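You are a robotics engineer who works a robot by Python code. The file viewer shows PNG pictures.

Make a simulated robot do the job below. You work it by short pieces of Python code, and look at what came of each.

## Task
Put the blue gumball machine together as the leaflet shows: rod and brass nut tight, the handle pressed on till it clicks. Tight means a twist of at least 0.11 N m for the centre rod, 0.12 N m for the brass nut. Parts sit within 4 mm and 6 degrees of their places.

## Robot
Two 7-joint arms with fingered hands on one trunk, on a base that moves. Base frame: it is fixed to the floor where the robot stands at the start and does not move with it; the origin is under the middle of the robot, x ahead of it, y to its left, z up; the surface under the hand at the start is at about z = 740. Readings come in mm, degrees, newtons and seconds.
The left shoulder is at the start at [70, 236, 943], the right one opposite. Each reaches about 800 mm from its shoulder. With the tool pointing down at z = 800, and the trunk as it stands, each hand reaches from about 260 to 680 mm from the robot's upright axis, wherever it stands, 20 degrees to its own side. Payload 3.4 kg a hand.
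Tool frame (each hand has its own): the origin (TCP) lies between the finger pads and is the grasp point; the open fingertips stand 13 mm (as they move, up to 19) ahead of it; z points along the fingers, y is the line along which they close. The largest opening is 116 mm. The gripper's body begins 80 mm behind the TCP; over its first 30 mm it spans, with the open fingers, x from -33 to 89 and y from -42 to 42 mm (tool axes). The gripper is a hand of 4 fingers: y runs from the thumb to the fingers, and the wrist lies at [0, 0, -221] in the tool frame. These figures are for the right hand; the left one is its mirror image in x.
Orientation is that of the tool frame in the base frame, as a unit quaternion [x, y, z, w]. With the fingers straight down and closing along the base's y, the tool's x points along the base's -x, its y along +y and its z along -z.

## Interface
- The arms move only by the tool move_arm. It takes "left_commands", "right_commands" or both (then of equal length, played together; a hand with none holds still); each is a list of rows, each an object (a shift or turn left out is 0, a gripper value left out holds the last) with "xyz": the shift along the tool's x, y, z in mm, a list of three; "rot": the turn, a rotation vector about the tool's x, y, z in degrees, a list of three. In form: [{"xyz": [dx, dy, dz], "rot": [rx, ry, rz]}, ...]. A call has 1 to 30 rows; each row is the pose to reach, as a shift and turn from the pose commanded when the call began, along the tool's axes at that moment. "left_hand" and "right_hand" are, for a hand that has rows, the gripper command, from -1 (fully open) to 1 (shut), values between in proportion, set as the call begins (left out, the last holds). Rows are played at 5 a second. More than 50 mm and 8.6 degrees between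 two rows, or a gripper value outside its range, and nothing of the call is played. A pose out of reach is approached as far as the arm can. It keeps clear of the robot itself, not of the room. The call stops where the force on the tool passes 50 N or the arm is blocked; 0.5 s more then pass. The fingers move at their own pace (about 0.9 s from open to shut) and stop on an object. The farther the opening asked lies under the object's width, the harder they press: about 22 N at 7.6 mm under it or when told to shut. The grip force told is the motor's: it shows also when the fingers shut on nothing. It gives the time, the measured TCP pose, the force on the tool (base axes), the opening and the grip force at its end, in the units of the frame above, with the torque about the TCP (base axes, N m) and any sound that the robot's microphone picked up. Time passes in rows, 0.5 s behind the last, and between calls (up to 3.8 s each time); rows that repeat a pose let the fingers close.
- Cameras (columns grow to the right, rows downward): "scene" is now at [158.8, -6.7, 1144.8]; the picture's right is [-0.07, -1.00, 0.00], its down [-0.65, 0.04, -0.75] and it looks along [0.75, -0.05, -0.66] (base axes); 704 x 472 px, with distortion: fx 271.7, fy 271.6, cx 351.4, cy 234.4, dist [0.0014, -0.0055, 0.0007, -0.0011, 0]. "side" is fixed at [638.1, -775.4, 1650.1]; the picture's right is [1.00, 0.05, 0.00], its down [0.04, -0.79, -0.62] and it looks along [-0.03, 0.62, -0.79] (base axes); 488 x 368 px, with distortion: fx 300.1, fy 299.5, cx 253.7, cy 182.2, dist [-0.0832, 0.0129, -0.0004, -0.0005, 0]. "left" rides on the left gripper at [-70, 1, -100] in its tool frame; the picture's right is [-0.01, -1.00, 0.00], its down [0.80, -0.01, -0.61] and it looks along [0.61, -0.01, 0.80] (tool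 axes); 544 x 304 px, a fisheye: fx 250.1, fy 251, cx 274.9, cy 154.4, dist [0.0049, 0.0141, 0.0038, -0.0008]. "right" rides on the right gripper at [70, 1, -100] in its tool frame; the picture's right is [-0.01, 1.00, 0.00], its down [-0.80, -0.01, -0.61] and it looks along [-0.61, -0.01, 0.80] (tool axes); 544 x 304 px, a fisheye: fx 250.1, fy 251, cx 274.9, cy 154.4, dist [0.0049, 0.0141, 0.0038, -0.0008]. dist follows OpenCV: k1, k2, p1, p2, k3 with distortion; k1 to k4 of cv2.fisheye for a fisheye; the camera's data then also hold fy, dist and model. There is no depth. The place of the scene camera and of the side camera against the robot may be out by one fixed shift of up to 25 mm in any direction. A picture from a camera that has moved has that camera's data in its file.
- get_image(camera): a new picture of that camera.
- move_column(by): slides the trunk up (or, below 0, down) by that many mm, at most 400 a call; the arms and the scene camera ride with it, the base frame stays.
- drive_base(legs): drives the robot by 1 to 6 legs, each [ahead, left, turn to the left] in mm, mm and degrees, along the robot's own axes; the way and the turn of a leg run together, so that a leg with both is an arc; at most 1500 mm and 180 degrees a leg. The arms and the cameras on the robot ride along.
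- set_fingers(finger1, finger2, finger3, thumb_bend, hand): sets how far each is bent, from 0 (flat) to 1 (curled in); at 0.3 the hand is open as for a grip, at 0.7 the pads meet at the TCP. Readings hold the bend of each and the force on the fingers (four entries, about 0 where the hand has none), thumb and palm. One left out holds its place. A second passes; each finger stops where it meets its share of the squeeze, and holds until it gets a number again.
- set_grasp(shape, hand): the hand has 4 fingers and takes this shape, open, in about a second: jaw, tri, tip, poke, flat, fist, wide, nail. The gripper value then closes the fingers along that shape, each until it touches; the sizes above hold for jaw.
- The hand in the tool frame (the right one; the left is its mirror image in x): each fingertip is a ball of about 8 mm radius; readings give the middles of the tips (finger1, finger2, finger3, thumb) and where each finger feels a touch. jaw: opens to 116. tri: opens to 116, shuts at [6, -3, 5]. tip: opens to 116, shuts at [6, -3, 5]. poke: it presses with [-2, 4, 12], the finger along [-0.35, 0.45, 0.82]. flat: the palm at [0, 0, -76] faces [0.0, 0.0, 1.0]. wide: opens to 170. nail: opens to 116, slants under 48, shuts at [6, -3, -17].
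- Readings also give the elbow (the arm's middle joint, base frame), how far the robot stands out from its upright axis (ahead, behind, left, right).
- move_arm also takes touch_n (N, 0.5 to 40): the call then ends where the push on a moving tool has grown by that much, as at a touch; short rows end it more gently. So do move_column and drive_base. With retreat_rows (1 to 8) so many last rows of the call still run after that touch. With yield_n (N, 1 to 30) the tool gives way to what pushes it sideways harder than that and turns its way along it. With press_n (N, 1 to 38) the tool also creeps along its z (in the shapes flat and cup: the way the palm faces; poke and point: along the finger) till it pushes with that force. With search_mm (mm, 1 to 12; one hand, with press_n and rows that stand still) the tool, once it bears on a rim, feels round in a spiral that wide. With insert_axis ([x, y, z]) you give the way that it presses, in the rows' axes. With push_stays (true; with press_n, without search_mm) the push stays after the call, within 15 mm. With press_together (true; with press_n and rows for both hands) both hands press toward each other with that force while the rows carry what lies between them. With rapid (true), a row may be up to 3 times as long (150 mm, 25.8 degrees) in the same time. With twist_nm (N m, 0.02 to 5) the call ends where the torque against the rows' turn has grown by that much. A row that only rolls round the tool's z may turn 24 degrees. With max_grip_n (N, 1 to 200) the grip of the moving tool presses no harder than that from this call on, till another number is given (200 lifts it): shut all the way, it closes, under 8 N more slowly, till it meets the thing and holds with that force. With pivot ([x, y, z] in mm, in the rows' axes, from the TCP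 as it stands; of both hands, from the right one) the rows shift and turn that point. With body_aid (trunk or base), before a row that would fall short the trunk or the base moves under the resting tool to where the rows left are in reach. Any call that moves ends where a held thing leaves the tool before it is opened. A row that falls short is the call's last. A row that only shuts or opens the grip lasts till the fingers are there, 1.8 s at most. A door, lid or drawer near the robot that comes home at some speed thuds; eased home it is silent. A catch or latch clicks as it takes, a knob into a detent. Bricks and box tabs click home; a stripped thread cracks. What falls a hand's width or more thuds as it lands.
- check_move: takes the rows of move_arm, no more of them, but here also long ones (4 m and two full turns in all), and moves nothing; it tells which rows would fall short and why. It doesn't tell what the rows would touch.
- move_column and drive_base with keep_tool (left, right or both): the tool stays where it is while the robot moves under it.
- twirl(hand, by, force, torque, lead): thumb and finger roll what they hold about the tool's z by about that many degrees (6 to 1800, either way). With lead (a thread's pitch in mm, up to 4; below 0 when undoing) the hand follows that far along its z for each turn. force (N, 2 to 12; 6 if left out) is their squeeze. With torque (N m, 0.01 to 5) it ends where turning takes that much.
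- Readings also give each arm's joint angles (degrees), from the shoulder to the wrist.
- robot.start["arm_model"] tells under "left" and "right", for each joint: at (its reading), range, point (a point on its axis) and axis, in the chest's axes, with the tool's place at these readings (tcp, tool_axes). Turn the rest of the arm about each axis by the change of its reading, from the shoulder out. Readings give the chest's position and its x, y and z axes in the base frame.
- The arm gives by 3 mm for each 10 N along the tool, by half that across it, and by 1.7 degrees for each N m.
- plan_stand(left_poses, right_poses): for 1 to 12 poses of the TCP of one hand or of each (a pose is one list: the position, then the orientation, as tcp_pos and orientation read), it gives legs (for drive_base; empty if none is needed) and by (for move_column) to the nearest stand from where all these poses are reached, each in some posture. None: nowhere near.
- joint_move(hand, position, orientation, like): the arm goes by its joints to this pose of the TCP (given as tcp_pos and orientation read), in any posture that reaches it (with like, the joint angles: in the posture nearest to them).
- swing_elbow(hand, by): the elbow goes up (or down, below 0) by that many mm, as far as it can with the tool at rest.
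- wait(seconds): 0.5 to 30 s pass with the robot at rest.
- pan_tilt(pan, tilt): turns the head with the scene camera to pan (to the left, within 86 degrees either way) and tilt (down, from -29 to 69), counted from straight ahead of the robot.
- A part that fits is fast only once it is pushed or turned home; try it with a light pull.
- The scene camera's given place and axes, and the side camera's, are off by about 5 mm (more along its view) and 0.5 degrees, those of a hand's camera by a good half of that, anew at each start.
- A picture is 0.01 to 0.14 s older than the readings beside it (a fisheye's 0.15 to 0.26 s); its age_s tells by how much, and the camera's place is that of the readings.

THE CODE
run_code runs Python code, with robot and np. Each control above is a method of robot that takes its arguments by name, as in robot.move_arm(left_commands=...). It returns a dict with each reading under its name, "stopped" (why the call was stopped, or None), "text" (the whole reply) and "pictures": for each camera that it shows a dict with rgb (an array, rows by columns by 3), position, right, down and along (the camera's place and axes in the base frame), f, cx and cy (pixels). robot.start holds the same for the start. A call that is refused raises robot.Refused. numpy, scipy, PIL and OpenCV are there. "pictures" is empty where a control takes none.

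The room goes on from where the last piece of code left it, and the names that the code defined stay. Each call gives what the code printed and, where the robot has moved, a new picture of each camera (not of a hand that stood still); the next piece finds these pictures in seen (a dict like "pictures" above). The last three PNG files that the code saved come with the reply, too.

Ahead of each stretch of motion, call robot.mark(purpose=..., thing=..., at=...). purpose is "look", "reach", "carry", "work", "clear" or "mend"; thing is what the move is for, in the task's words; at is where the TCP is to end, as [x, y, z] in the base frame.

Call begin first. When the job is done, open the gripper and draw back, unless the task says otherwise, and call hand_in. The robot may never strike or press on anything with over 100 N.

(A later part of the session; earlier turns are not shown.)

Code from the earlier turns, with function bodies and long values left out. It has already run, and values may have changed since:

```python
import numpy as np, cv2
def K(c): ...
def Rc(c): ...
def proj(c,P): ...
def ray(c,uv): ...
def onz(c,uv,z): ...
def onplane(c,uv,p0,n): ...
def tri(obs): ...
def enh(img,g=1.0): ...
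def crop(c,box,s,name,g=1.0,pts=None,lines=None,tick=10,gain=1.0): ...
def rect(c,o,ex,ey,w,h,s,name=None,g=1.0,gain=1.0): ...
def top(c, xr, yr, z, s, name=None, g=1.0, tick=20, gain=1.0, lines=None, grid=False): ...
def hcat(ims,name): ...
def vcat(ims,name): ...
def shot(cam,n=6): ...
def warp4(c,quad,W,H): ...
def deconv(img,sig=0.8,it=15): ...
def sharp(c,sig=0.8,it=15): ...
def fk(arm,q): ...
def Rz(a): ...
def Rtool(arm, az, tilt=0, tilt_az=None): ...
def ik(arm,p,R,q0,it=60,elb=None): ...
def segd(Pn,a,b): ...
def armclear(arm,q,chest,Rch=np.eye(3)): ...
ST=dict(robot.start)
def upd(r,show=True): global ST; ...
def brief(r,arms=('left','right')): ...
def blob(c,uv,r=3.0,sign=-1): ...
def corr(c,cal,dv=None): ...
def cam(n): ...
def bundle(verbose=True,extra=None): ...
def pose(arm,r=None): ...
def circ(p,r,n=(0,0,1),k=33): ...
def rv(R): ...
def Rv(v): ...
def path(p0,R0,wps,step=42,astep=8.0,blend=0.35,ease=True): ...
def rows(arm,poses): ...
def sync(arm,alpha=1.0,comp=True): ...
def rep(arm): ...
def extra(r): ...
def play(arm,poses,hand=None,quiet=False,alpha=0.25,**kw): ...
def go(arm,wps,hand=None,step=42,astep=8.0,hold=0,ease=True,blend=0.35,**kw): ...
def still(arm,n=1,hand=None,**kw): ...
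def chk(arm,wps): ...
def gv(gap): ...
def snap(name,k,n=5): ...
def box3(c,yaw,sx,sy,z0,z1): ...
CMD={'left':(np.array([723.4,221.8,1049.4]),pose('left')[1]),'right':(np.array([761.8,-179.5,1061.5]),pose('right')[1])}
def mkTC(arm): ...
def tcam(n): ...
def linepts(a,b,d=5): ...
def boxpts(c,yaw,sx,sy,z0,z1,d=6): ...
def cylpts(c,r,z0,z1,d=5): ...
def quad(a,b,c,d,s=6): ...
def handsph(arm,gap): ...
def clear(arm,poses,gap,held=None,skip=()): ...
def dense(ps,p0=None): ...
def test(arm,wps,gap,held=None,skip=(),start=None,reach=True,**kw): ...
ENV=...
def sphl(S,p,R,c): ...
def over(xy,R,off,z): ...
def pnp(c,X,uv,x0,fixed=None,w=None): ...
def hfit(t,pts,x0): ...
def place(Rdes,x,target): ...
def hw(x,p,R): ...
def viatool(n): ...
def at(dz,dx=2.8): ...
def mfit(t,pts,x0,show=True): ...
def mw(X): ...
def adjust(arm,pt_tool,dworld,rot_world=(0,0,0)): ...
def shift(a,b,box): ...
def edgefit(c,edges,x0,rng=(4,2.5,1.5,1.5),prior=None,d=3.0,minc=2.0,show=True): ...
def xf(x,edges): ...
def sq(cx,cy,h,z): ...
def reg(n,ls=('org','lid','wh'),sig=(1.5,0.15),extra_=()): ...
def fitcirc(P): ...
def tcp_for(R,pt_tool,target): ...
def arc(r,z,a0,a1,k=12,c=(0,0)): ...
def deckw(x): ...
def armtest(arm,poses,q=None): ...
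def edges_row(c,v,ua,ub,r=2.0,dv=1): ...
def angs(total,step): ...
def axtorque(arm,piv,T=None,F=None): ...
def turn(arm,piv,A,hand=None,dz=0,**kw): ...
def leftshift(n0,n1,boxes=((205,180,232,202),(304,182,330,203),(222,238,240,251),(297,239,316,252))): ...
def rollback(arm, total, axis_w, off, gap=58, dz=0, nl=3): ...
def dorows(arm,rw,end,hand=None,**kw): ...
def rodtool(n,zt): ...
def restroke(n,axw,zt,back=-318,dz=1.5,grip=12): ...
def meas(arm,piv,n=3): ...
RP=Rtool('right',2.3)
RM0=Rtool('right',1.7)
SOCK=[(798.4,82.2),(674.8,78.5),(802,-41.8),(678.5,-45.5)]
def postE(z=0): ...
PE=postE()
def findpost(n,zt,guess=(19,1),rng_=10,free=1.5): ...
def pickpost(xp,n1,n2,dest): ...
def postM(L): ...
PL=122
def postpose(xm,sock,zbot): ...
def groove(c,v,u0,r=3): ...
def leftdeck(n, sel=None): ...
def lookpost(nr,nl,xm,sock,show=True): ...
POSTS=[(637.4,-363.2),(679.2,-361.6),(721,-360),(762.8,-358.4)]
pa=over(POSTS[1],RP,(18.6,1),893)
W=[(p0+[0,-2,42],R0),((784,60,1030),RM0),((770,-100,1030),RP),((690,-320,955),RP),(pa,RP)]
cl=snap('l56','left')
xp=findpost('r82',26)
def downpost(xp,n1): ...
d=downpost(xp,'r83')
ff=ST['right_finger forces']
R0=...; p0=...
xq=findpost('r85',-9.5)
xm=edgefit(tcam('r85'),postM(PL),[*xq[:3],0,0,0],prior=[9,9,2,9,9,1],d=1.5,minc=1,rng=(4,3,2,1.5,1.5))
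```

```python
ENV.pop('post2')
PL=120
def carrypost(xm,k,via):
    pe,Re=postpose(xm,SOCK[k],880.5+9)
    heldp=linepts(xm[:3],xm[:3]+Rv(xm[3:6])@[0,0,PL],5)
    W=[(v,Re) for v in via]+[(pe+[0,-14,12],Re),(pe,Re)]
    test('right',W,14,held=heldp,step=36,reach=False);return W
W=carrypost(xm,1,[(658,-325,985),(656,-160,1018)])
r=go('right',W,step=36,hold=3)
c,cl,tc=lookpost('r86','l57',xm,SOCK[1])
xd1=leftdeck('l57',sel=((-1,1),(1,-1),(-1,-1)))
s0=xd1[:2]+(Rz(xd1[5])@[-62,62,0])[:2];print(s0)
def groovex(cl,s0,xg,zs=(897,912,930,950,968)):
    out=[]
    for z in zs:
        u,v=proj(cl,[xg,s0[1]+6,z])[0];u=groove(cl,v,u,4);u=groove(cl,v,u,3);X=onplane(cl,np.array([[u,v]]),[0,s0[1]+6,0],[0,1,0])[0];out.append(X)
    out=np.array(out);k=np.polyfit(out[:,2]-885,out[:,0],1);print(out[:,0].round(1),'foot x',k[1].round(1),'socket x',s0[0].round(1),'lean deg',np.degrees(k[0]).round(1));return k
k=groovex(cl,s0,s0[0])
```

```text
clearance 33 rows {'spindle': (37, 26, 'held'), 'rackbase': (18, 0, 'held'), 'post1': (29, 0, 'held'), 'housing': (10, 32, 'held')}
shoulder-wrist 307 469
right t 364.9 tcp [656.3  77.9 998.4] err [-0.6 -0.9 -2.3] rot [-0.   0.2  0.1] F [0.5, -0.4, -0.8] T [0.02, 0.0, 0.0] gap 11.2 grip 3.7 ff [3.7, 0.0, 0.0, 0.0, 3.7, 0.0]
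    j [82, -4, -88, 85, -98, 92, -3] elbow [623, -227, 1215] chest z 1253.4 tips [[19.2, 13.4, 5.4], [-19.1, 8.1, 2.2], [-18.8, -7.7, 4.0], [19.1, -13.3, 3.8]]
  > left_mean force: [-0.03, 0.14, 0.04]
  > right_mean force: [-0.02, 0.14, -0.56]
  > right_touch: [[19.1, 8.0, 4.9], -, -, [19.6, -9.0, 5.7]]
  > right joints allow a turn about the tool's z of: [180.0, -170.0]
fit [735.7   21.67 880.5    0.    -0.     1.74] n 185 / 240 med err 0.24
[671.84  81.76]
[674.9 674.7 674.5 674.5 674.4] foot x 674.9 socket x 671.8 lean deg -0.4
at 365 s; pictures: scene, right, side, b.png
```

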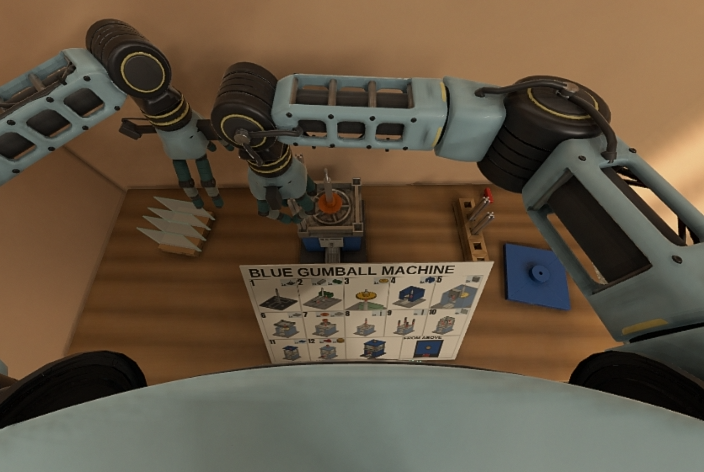

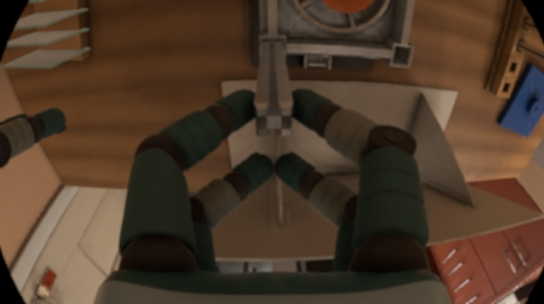

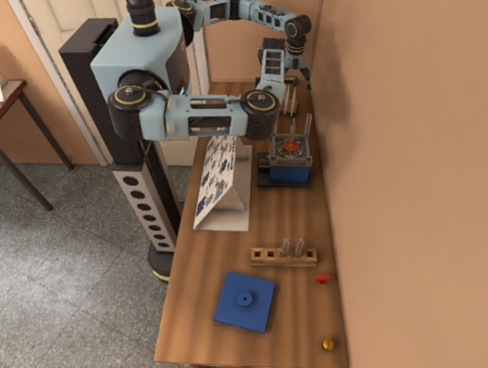

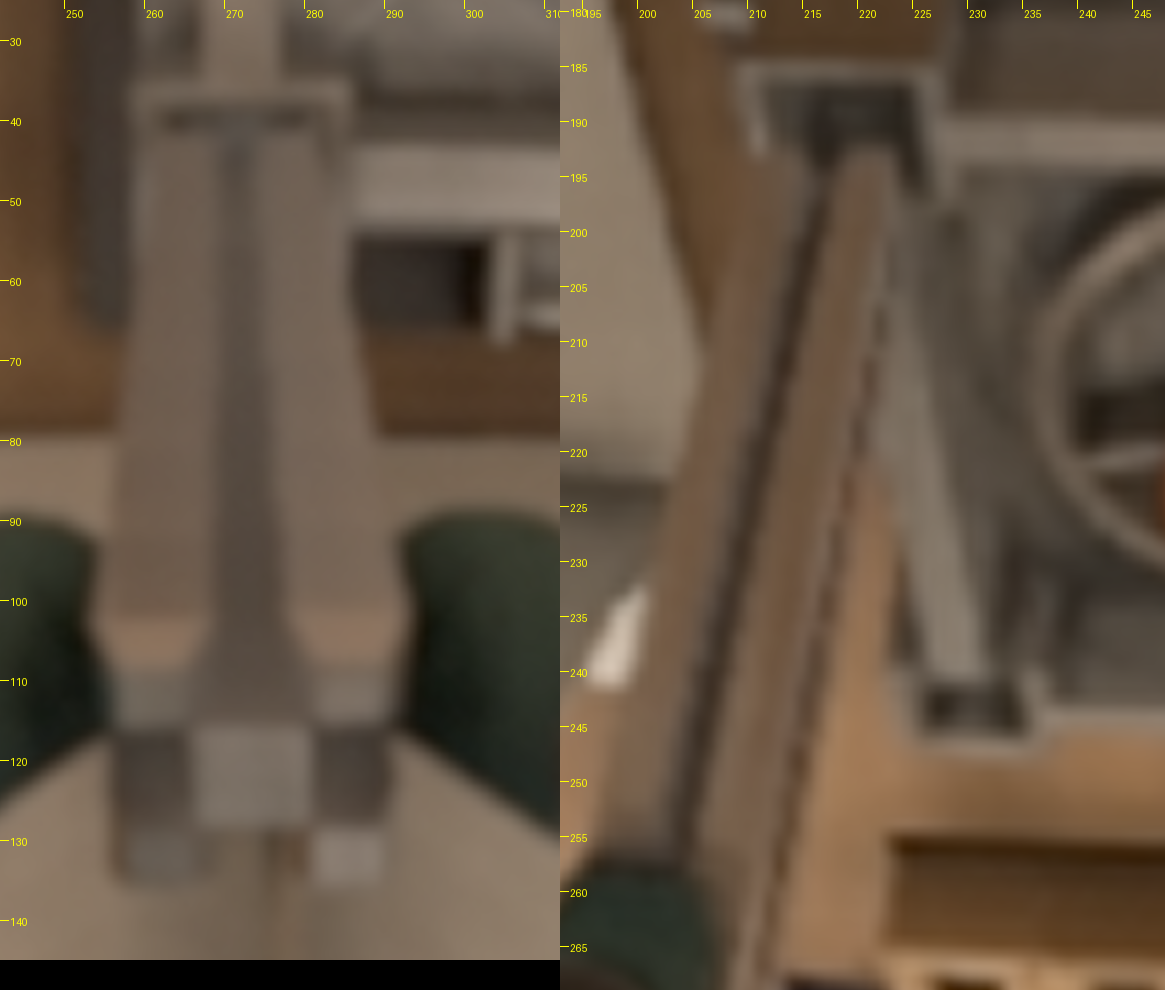

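```python
print(onz(cl,np.array([[208.7,184.6],[227,185.0]]),880.5))
p0,R0=CMD['right']
go('right',[(p0+[-0.5,-0.6,-2],R0)],ease=False,quiet=True)
r=go('right',[(p0+[-0.5,-0.6,-32],R0)],step=4,ease=False,touch_n=3)
c,cl,tc=lookpost('r87','l58',xm,SOCK[1]);xq=findpost('r87',-9.5)
p,R=pose('right');print('top z',(p+R@xq[:3]).round(1))
```

```text
[[662.91  93.93 880.5 ]
 [686.07  94.88 880.5 ]]
  > right_touch: [[19.5, 8.7, 5.0], -, -, [18.9, -8.0, 4.2]]
  > right joints allow a turn about the tool's z of: [180.0, -170.0]
right t 367.6 tcp [656.6  76.6 968. ] err [ 0.4 -1.4 -0.1] rot [-0.1  0.3  0.1] F [0.6, 0.3, -0.6] T [0.01, -0.01, 0.01] gap 11.1 grip 3.7 ff [3.8, 0.0, 0.0, 0.1, 3.8, 0.0]
    j [80, -4, -91, 84, -100, 89, -3] elbow [620, -224, 1205] chest z 1253.4 tips [[19.2, 13.4, 5.4], [-19.1, 8.1, 2.2], [-18.8, -7.7, 4.0], [19.1, -13.3, 3.8]]
  > right_touch: [[18.9, 7.8, 4.9], -, -, [18.5, -8.5, 4.7]]
  > right joints allow a turn about the tool's z of: [180.0, -170.0]
template [18.75  1.   -9.5 ] score 0.85
fit [ 18.76   1.04 -10.07   0.     0.    -0.46] n 84 / 88 med err 0.28
top z [675.5  76.3 977.9]
at 368 s; pictures: scene, right, side, b.png
```

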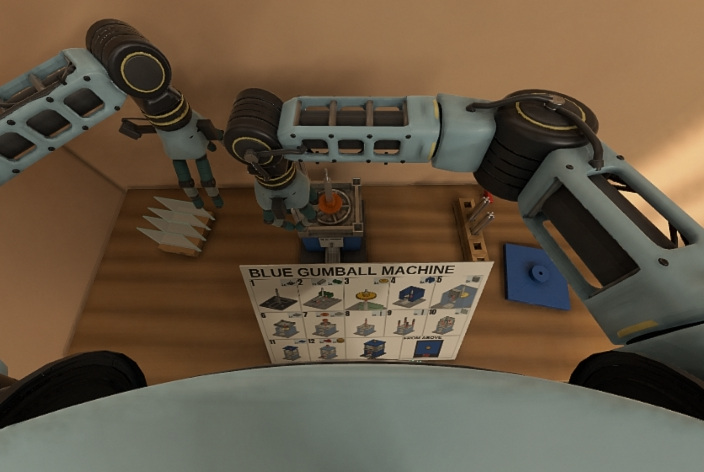

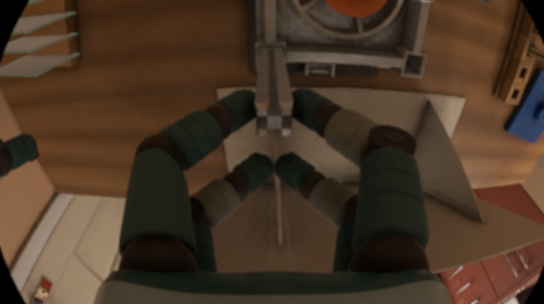

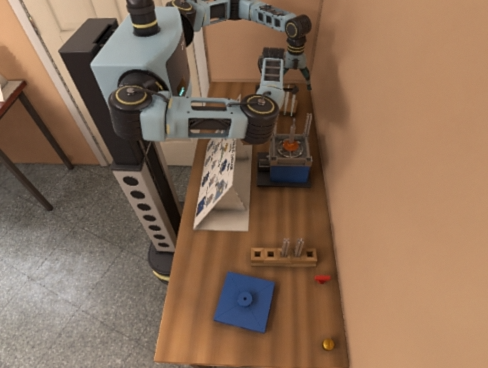

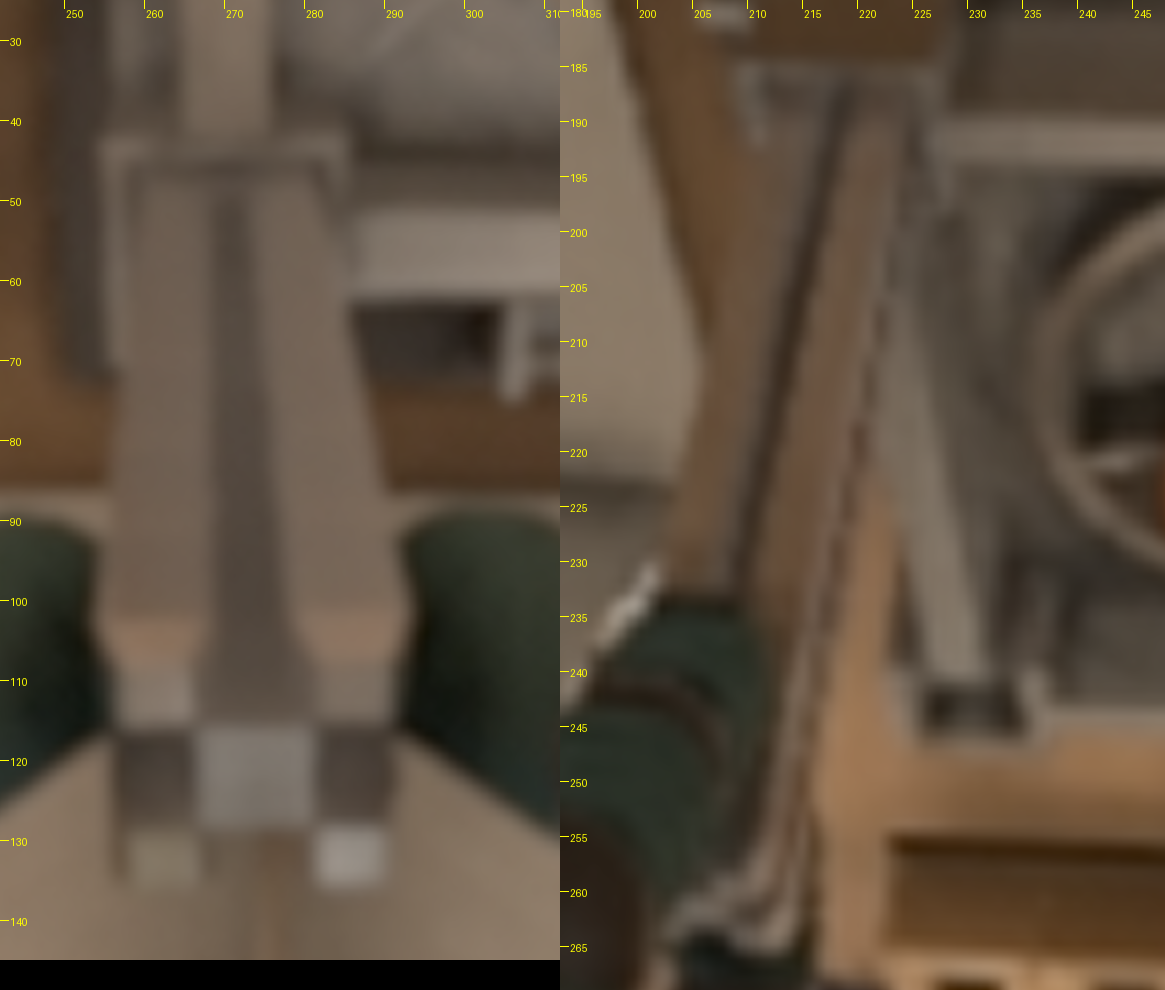

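```python
p0,R0=CMD['right']
r=go('right',[(p0+[0,0.5,-3],R0)],step=1.5,ease=False,touch_n=2.5)
def leavepost(k,nxt,via,n1,nl):
    ENV['sp%d'%k]=boxpts(SOCK[k],1.7,16,16,880,978)
    p0,R0=CMD['right']
    robot.mark(purpose="clear", thing="post", at=[float(p0[0]),float(p0[1]),1000.0])
    still('right',2,hand=gv(32))
    assert max(ST['right_finger forces'])<1
    go('right',[(p0+[0,0,32],R0)],step=18,ease=False,quiet=True)
    if nxt is None: return
    pa=over(POSTS[nxt],RP,(18.6,1),893)
    W=[(v,RP) for v in via]+[(pa+[0,35,50],RP),(pa,RP)]
    test('right',W,32,reach=False)
    robot.mark(purpose="reach", thing="post", at=[float(pa[0]),float(pa[1]),858.0])
    go('right',W,hold=3)
    snap(n1,'right');cl=snap(nl,'left')
    xp=findpost(n1,26.5)
    hcat([crop(tcam(n1),(222,0,322,130),7,None,g=0.7,lines=xf(xp,PE)),crop(cl,(187,165,347,295),7,None,g=0.8)],'b.png')
    return xp
xp=leavepost(1,2,[(656,40,1012),(660,-90,1012)],'r88','l59')
```

```text
right t 369.0 tcp [656.5  77.3 967.3] err [ 0.2 -0.8  2.2] rot [-0.1  0.1  0.1] F [0.1, -0.3, 1.5] T [0.01, 0.04, 0.01] gap 11.1 grip 3.7 ff [3.8, 0.0, 0.0, 0.0, 3.9, 0.0]
    j [80, -4, -91, 84, -100, 89, -3] elbow [620, -225, 1204] chest z 1253.4 tips [[19.2, 13.4, 5.4], [-19.1, 8.1, 2.2], [-18.8, -7.7, 4.0], [19.1, -13.3, 3.8]]
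STOPPED: stopped in row 3 (right hand): the force on the tool changed by as much as was asked; the commanded pose now lies on the row's line, as far along as the tool got
  > right_touch: [[18.8, 7.4, 5.2], -, -, [19.6, -8.3, 5.7]]
  > right joints allow a turn about the tool's z of: [180.0, -160.0]
right t 370.4 tcp [655.8  78.8 966.1] err [-0.7  1.5 -1.2] rot [ 0. -0. -0.] F [-0.4, -0.7, 0.1] T [-0.02, 0.0, 0.0] gap 32.0 grip 0.0 ff [0.1, 0.0, 0.0, 0.0, 0.0, 0.1]
    j [80, -4, -91, 84, -100, 89, -3] elbow [620, -225, 1204] chest z 1253.4 tips [[19.0, 23.8, 4.8], [-18.8, 23.6, 4.6], [-18.7, -23.9, 4.2], [19.1, -23.7, 4.4]]
  > left_mean force: [-0.15, 0.21, -0.18]
  > right_mean force: [0.0, 0.18, 0.03]
  > right joints allow a turn about the tool's z of: [180.0, -160.0]
  > right joints allow a turn about the tool's z of: [180.0, -160.0]
clearance 27 rows {'post0': (32, 26, [19.0, 24.0, 5.0]), 'post1': (16, 26, [19.0, 24.0, 5.0]), 'sp1': (12, 1, [19.0, -24.0, 5.0])}
shoulder-wrist 338 452
right t 375.4 tcp [ 698.9 -357.9  893.3] err [-3.5  1.8  0.3] rot [-0.2 -0.1 -0. ] F [0.6, -0.6, -0.3] T [0.02, -0.02, 0.01] gap 32.0 grip 0.0 ff [0.1, 0.0, 0.1, 0.0, 0.1, 0.0]
    j [69, 72, -91, 110, -104, 73, -52] elbow [460, -528, 1209] chest z 1252.9 tips [[19.0, 23.8, 4.8], [-18.8, 23.6, 4.6], [-18.7, -23.9, 4.2], [19.1, -23.7, 4.4]]
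  > left_mean force: [-0.16, -0.07, 0.09]
  > right_mean force: [-0.09, 0.1, -0.17]
  > right joints allow a turn about the tool's z of: [220.0, -120.0]
template [21.25  1.75 26.5 ] score 0.9
fit [19.97  1.68 29.34  0.   -0.    0.36] n 85 / 88 med err 0.26
at 375 s; pictures: scene, right, side, b.png
```

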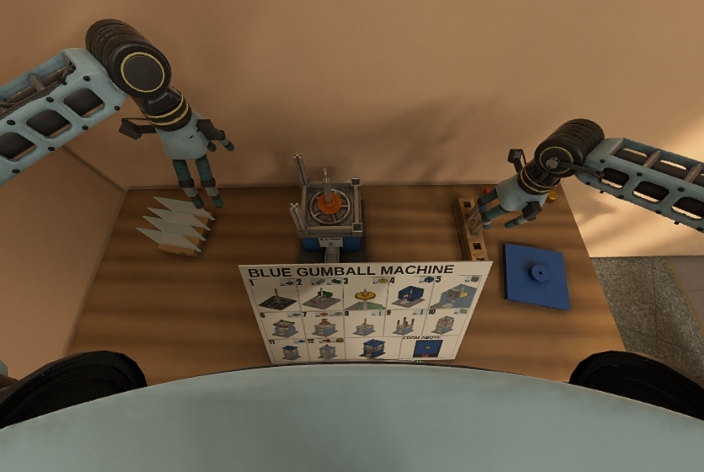

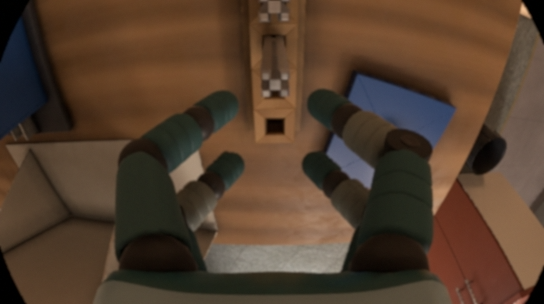

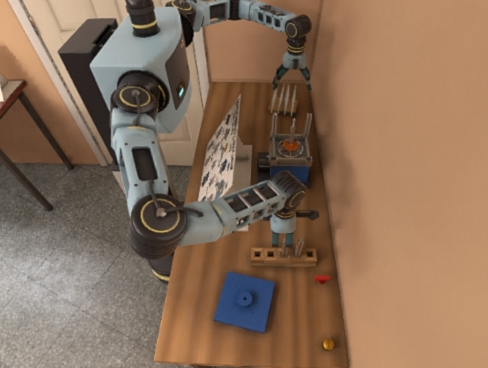

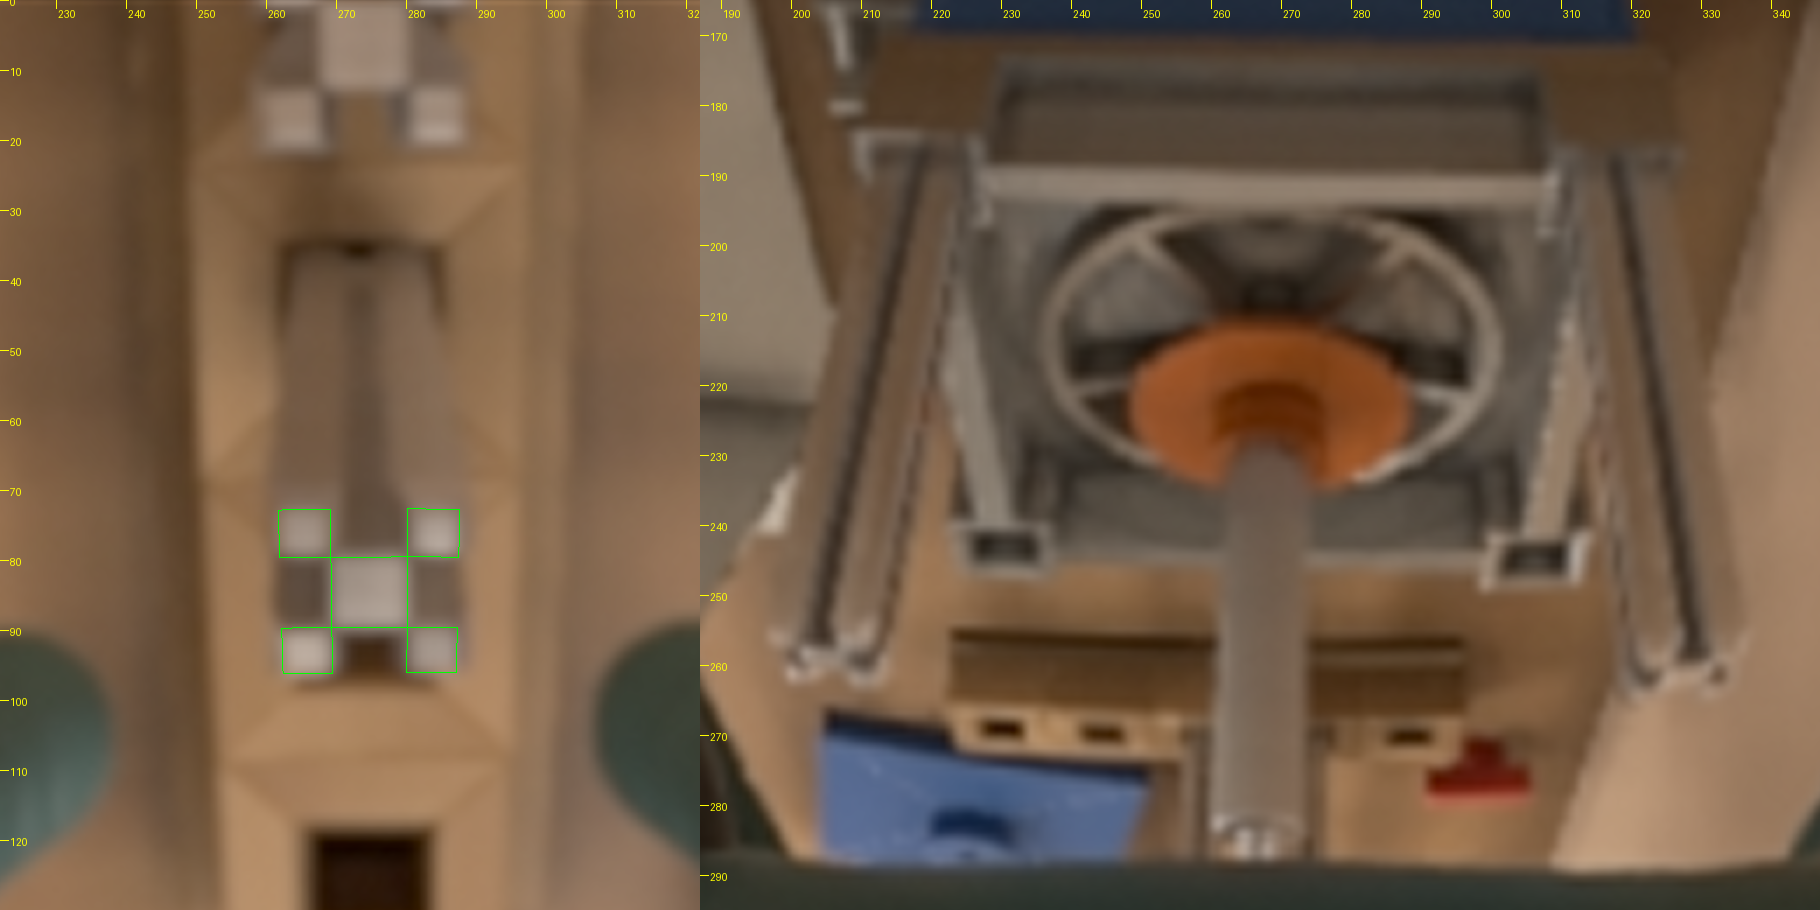

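```python
def grabpost(xp,n1,n2,k):
    d=downpost(xp,n1)
    p0,R0=CMD['right']
    play('right',[(p0+R0@d*(0.8 if np.linalg.norm(d)>0.8 else 0),R0)]*5,hand=gv(12.5),max_grip_n=4,quiet=True)
    still('right',2,hand=gv(9.3),max_grip_n=4)
    ff=ST['right_finger forces'];assert min(ff[0],ff[4])>2 and max(ff)<8
    robot.mark(purpose="carry", thing="post", at=[float(v) for v in over(SOCK[k],RM0,(18.6,1),967)])
    p0,R0=CMD['right']
    r=play('right',[(p0+[0,0,d],R0) for d in (3,9,18,30,44,58)])
    snap(n2,'right');xq=findpost(n2,-9.5)
    xm=edgefit(tcam(n2),postM(PL),[*xq[:3],0,0,0],prior=[9,9,2,9,9,1],d=1.5,minc=1,rng=(4,3,2,1.5,1.5))
    crop(tcam(n2),(222,20,322,170),6,'a.png',g=0.7,lines=xf(xm,postM(PL)))
    return xm
xp[:3]=[20.8-1.2,1.7+0.6,27.5]
xm=grabpost(xp,'r89','r90',2)
assert abs(xm[3])<2 and abs(xm[4])<2
ENV.pop('post1')
W=carrypost(xm,2,[(706,-322,985),(770,-170,1016)])
r=go('right',W,step=36,hold=3)
c,cl,tc=lookpost('r91','l60',xm,SOCK[2])
```

```text
> left_mean force: [-0.06, 0.35, 0.24]
  > right_mean force: [0.05, -0.13, -0.22]
  > right joints allow a turn about the tool's z of: [220.0, -120.0]
template [17.75  1.75 -9.5 ] score 0.86
fit [17.25  1.55 -8.72 -0.   -0.   -0.26] n 77 / 88 med err 0.34
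corr [-1.09  0.95  0.  ]
  > left_mean force: [0.02, 0.4, -0.35]
  > right_mean force: [0.33, 0.37, -0.14]
  > right_touch: [[17.7, 8.1, 4.4], -, -, [18.9, -7.7, 4.8]]
  > right joints allow a turn about the tool's z of: [220.0, -120.0]
right t 378.6 tcp [ 701.8 -361.5  855.4] err [ 0.3  0.  -0.6] rot [-0.1  0.  -0.1] F [0.0, 0.1, 0.3] T [0.01, -0.02, 0.01] gap 13.9 grip 4.0 ff [2.9, 0.0, 0.0, 0.0, 2.9, 0.1]
    j [65, 69, -92, 105, -106, 68, -52] elbow [470, -521, 1200] chest z 1252.9 tips [[19.0, 13.8, 3.5], [-18.6, 9.9, 2.8], [-19.3, -9.3, 2.2], [19.4, -13.6, 4.0]]
  > left_mean force: [0.36, -0.2, 0.19]
  > right_mean force: [0.0, -0.2, -0.11]
  > right_touch: [[18.0, 8.4, 3.0], -, -, [18.9, -8.6, 4.2]]
  > right joints allow a turn about the tool's z of: [220.0, -120.0]
right t 380.3 tcp [ 699.9 -361.8  910.9] err [-1.7 -0.3 -3. ] rot [-0.1 -0.1 -0. ] F [0.4, -0.1, -0.1] T [0.05, 0.04, 0.0] gap 13.9 grip 4.3 ff [3.0, 0.1, 0.1, 0.0, 3.1, 0.0]
    j [71, 73, -90, 111, -102, 75, -52] elbow [455, -525, 1219] chest z 1255.7 tips [[19.0, 13.8, 3.5], [-18.6, 9.9, 2.8], [-19.3, -9.3, 2.2], [19.4, -13.6, 4.0]]
  > right_touch: [[18.3, 8.1, 3.8], -, -, [18.6, -8.2, 3.6]]
  > right joints allow a turn about the tool's z of: [220.0, -120.0]
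template [18.    0.75 -9.5 ] score 0.83
fit [ 18.83   0.7  -10.81  -0.     0.    -0.4 ] n 76 / 88 med err 0.33
fit [ 18.67   0.61 -10.6    0.34   1.07  -0.52] n 204 / 348 med err 0.25
clearance 27 rows {'spindle': (24, 26, [-19.0, -35.0, -15.0]), 'rackbase': (19, 0, 'held'), 'post0': (28, 1, 'held'), 'housing': (10, 26, 'held'), 'wall': 16}
shoulder-wrist 365 494
right t 384.2 tcp [ 782.6  -43.4 1001.7] err [-0.5 -1.6  2.5] rot [ 0.1 -0.   0.1] F [0.3, -0.4, 0.0] T [-0.04, -0.02, -0.01] gap 13.9 grip 4.1 ff [3.1, 0.0, 0.0, 0.1, 3.1, 0.1]
    j [83, 12, -86, 77, -96, 91, -28] elbow [625, -305, 1224] chest z 1254.2 tips [[19.0, 13.8, 3.5], [-18.6, 9.9, 2.8], [-19.3, -9.3, 2.2], [19.4, -13.6, 4.0]]
  > left_mean force: [0.24, -0.22, 0.24]
  > right_mean force: [0.14, -0.02, -0.3]
  > right_touch: [[19.3, 7.9, 3.7], -, -, [19.0, -8.0, 3.4]]
  > right joints allow a turn about the tool's z of: [200.0, -140.0]
at 384 s; pictures: scene, right, side, a.png, b.png
```

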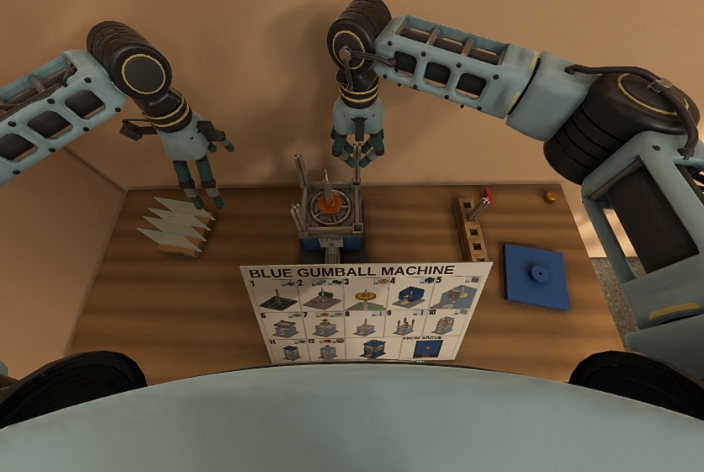

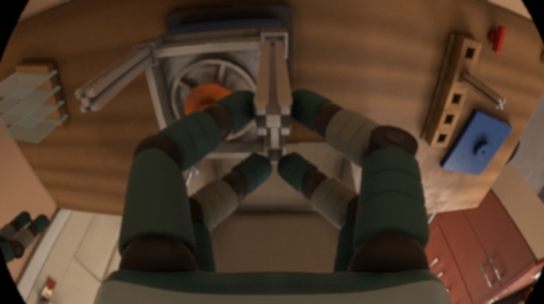

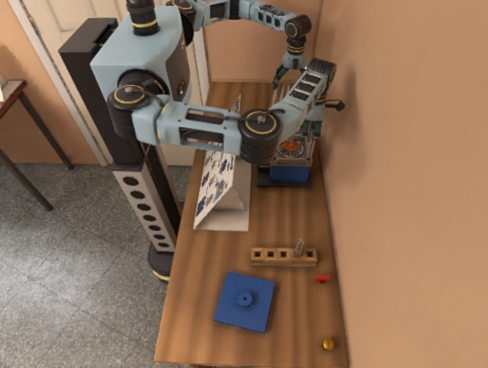

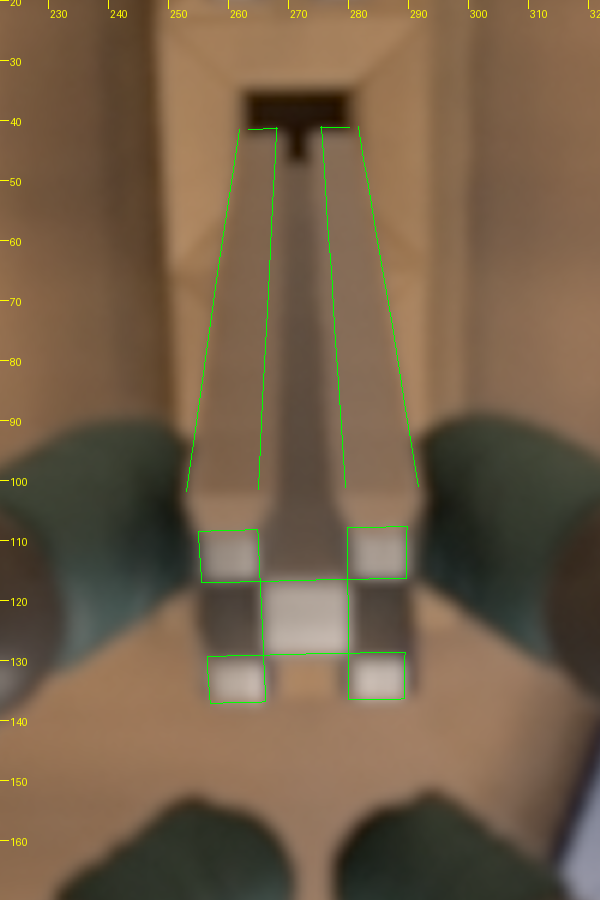

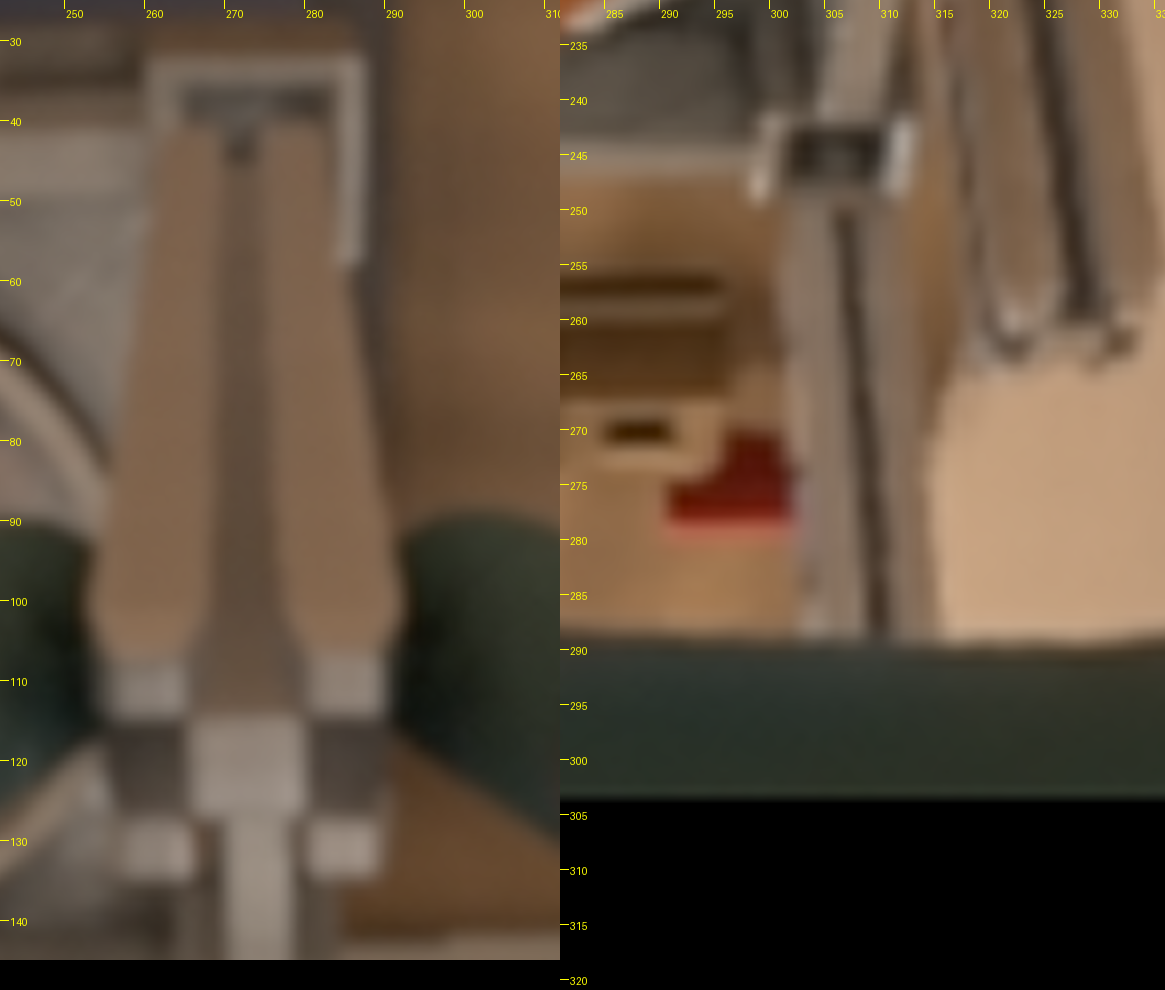

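```python
s0=onz(cl,np.array([[306.0,245.2]]),880.5)[0][:2]
k=groovex(cl,s0,s0[0],zs=(897,912,930,945))
dx=np.clip(0.5*(s0[0]-k[1])+0.3,-1.5,1.5);print(dx)
def seatpost(dx,dy,h,nr,nl,k):
    p0,R0=CMD['right']
    go('right',[(p0+[dx,dy,-h+4],R0)],step=4,ease=False,quiet=True)
    r=go('right',[(p0+[dx,dy,-h-28],R0)],step=4,ease=False,touch_n=2.5)
    lookpost(nr,nl,xm,SOCK[k]);xq=findpost(nr,-9.5)
    p,R=pose('right');print('top',(p+R@xq[:3]).round(1));return (p+R@xq[:3])[2]
zt=seatpost(dx,-1.5,10,'r92','l61',2)
```

```text
[801.6 801.4 801.7 801.7] foot x 801.4 socket x 802.0 lean deg 0.3
0.5778932946882833
  > right_touch: [[18.3, 8.9, 4.5], -, -, [19.1, -6.9, 3.8]]
  > right joints allow a turn about the tool's z of: [200.0, -140.0]
right t 387.6 tcp [783.6 -44.4 967.4] err [ 0.  -0.7  5.5] rot [ 0.1 -0.   0.1] F [-0.5, -0.6, -0.4] T [0.04, 0.04, 0.04] gap 13.7 grip 3.8 ff [3.2, 0.0, 0.0, 0.1, 3.4, 0.0]
    j [80, 12, -88, 75, -99, 88, -28] elbow [623, -304, 1211] chest z 1254.2 tips [[19.0, 13.8, 3.5], [-18.6, 9.9, 2.8], [-19.3, -9.3, 2.2], [19.4, -13.6, 4.0]]
STOPPED: stopped in row 9 (right hand): the force on the tool changed by as much as was asked; the commanded pose now lies on the row's line, as far along as the tool got
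  > right_touch: [[18.7, 8.8, 4.0], -, -, [18.4, -7.7, 4.1]]
  > right joints allow a turn about the tool's z of: [200.0, -140.0]
template [17.25  1.25 -9.5 ] score 0.56
fit [ 18.18   1.12 -11.62  -0.     0.    -0.94] n 79 / 88 med err 0.38
top [802.  -44.9 978.7]
at 388 s; pictures: scene, right, side, b.png
```

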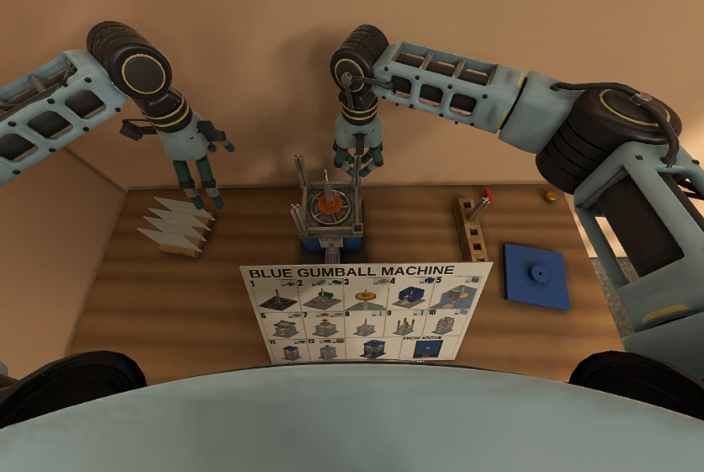

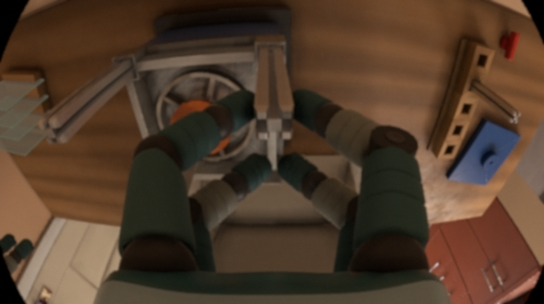

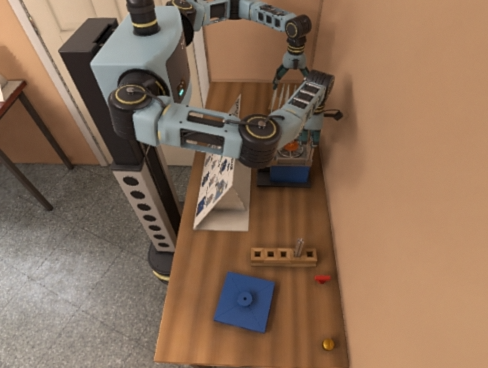

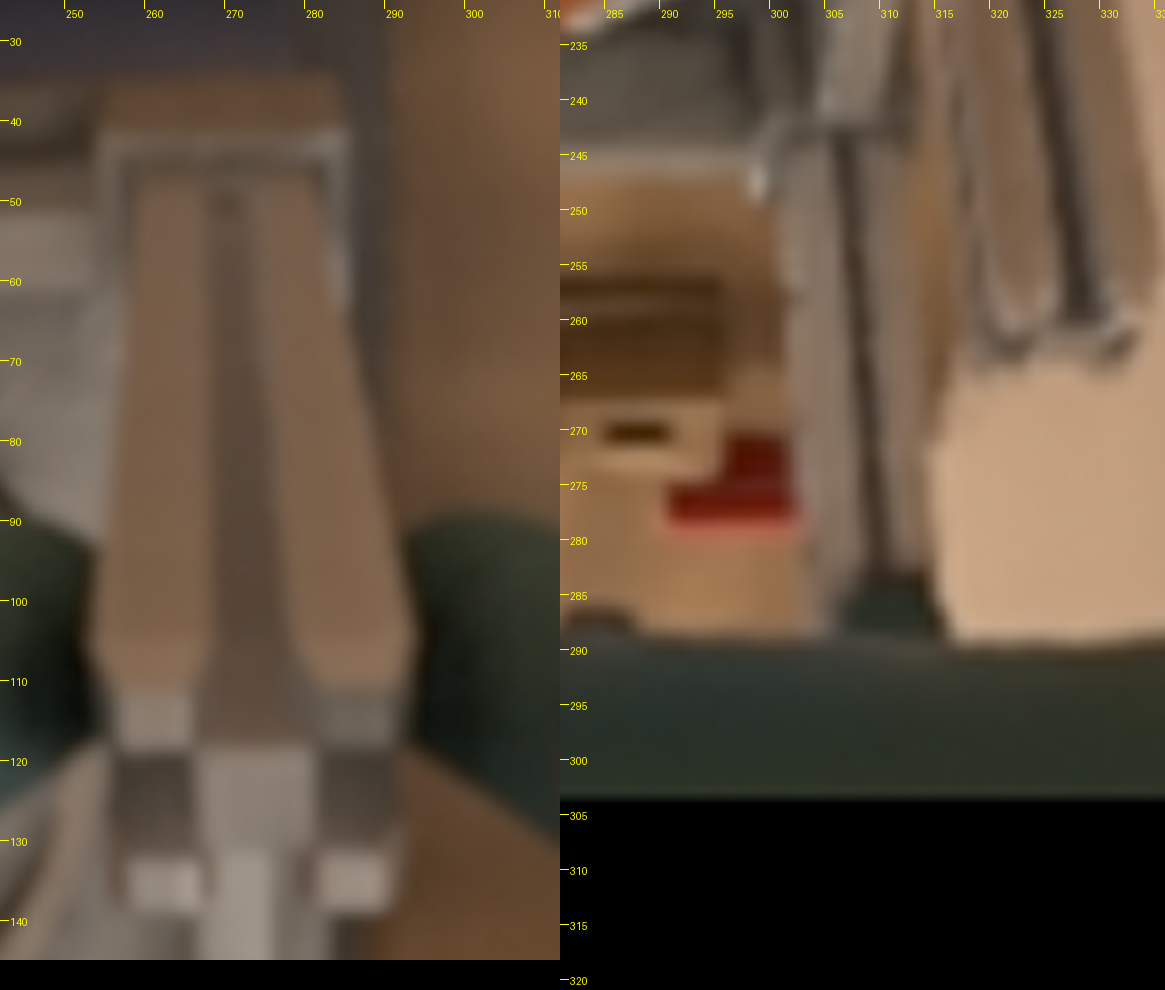

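```python
xp=leavepost(2,3,[(780,-90,1008)],'r93','l62')
assert abs(xp[0]-19)<5 and abs(xp[1]-1)<4
xp[:3]=[xp[0]+0.43*(xp[2]-27.5)-1.8,xp[1]+0.9,27.5]
xm=grabpost(xp,'r94','r95',3)
assert abs(xm[3])<2 and abs(xm[4])<2
ENV.pop('post0')
W=carrypost(xm,3,[(738,-322,975),(675,-170,1016)])
r=go('right',W,step=36,hold=3)
c,cl,tc=lookpost('r96','l63',xm,SOCK[3])
```

```text
right t 388.9 tcp [783.5 -44.4 967.8] err [-0.1  0.   0.4] rot [-0.  0. -0.] F [0.8, 0.4, 0.0] T [0.02, -0.03, 0.01] gap 33.2 grip 0.1 ff [0.1, 0.0, 0.0, 0.0, 0.1, 0.0]
    j [80, 12, -88, 75, -99, 88, -28] elbow [623, -304, 1211] chest z 1254.2 tips [[19.2, 23.8, 4.2], [-19.2, 23.8, 4.2], [-19.1, -24.7, 4.4], [18.8, -23.4, 4.4]]
  > left_mean force: [-0.19, -0.06, -0.03]
  > right_mean force: [0.16, 0.05, -0.06]
  > right joints allow a turn about the tool's z of: [200.0, -140.0]
  > right joints allow a turn about the tool's z of: [200.0, -140.0]
clearance 21 rows {'spindle': (22, 0, [-19.0, -40.0, -15.0]), 'post0': (16, 20, [19.0, 24.0, 5.0]), 'sp2': (10, 1, [19.0, -24.0, 5.0]), 'wall': 16}
shoulder-wrist 403 480
right t 393.3 tcp [ 742.8 -357.5  892.1] err [-1.4  0.6 -0.9] rot [ 0.  -0.2 -0.5] F [0.9, -0.3, 0.4] T [0.03, 0.0, -0.02] gap 33.2 grip 0.2 ff [0.0, 0.0, 0.0, 0.0, 0.1, 0.0]
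    j [69, 64, -89, 99, -102, 74, -55] elbow [492, -510, 1207] chest z 1255.5 tips [[19.2, 23.8, 4.2], [-19.2, 23.8, 4.2], [-18.8, -23.4, 5.2], [18.8, -23.4, 4.4]]
  > left_mean force: [0.0, 0.3, -0.09]
  > right_mean force: [0.16, -0.17, -0.37]
  > right joints allow a turn about the tool's z of: [230.0, -110.0]
template [19.5   0.75 26.5 ] score 0.85
fit [19.27  0.74 26.9   0.   -0.   -0.57] n 83 / 88 med err 0.41
  > left_mean force: [-0.22, -0.32, 0.14]
  > right_mean force: [-0.03, -0.18, -0.08]
  > right joints allow a turn about the tool's z of: [230.0, -110.0]
template [20.5   1.75 -9.5 ] score 0.87
fit [19.7   1.6  -7.91 -0.    0.    0.36] n 85 / 88 med err 0.33
corr [1.63 1.   0.  ]
  > left_mean force: [0.31, -0.16, -0.23]
  > right_mean force: [0.19, 0.02, -0.01]
  > right_touch: [[17.3, 7.5, 4.5], -, -, [18.0, -7.9, 5.5]]
  > right joints allow a turn about the tool's z of: [230.0, -110.0]
right t 397.0 tcp [ 743.4 -360.5  856.5] err [-0.2 -0.5  0.3] rot [ 0.  -0.  -0.1] F [-0.9, -0.2, -1.1] T [-0.02, 0.0, 0.04] gap 13.0 grip 4.0 ff [4.2, 0.0, 0.0, 0.1, 4.1, 0.1]
    j [66, 62, -90, 95, -104, 69, -57] elbow [493, -501, 1192] chest z 1255.5 tips [[18.5, 12.7, 5.6], [-18.5, 7.9, 1.6], [-19.3, -7.7, 1.9], [19.0, -15.0, 4.0]]
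  > left_mean force: [-0.25, -0.2, -0.12]
  > right_mean force: [0.01, -0.05, 0.13]
  > right_touch: [[18.2, 7.4, 5.0], -, -, [18.2, -9.4, 4.5]]
  > right joints allow a turn about the tool's z of: [230.0, -110.0]
right t 398.7 tcp [ 742.1 -359.2  913.1] err [-1.4  0.9 -1.2] rot [ 0.  -0.1 -0.1] F [0.8, 0.5, -1.0] T [-0.02, 0.04, -0.01] gap 11.6 grip 4.4 ff [4.2, 0.0, 0.0, 0.0, 4.1, 0.0]
    j [74, 66, -90, 101, -100, 76, -56] elbow [486, -512, 1215] chest z 1251.6 tips [[18.5, 12.7, 5.6], [-18.8, 7.8, 3.2], [-18.8, -6.3, 3.1], [19.0, -15.0, 4.0]]
  > right_touch: [[17.6, 7.2, 5.0], -, -, [17.7, -8.6, 3.9]]
  > right joints allow a turn about the tool's z of: [230.0, -110.0]
template [20.    0.25 -9.5 ] score 0.84
fit [ 21.16   0.14 -11.59  -0.     0.    -0.19] n 84 / 88 med err 0.3
fit [ 21.37   0.16 -11.91  -0.16   2.56   0.25] n 181 / 348 med err 0.32
Traceback (most recent call last):
  File "code172", line 5, in <module>
    assert abs(xm[3])<2 and abs(xm[4])<2
           ^^^^^^^^^^^^^^^^^^^^^^^^^^^^^
AssertionError
at 399 s; pictures: scene, right, side, b.png, a.png
```

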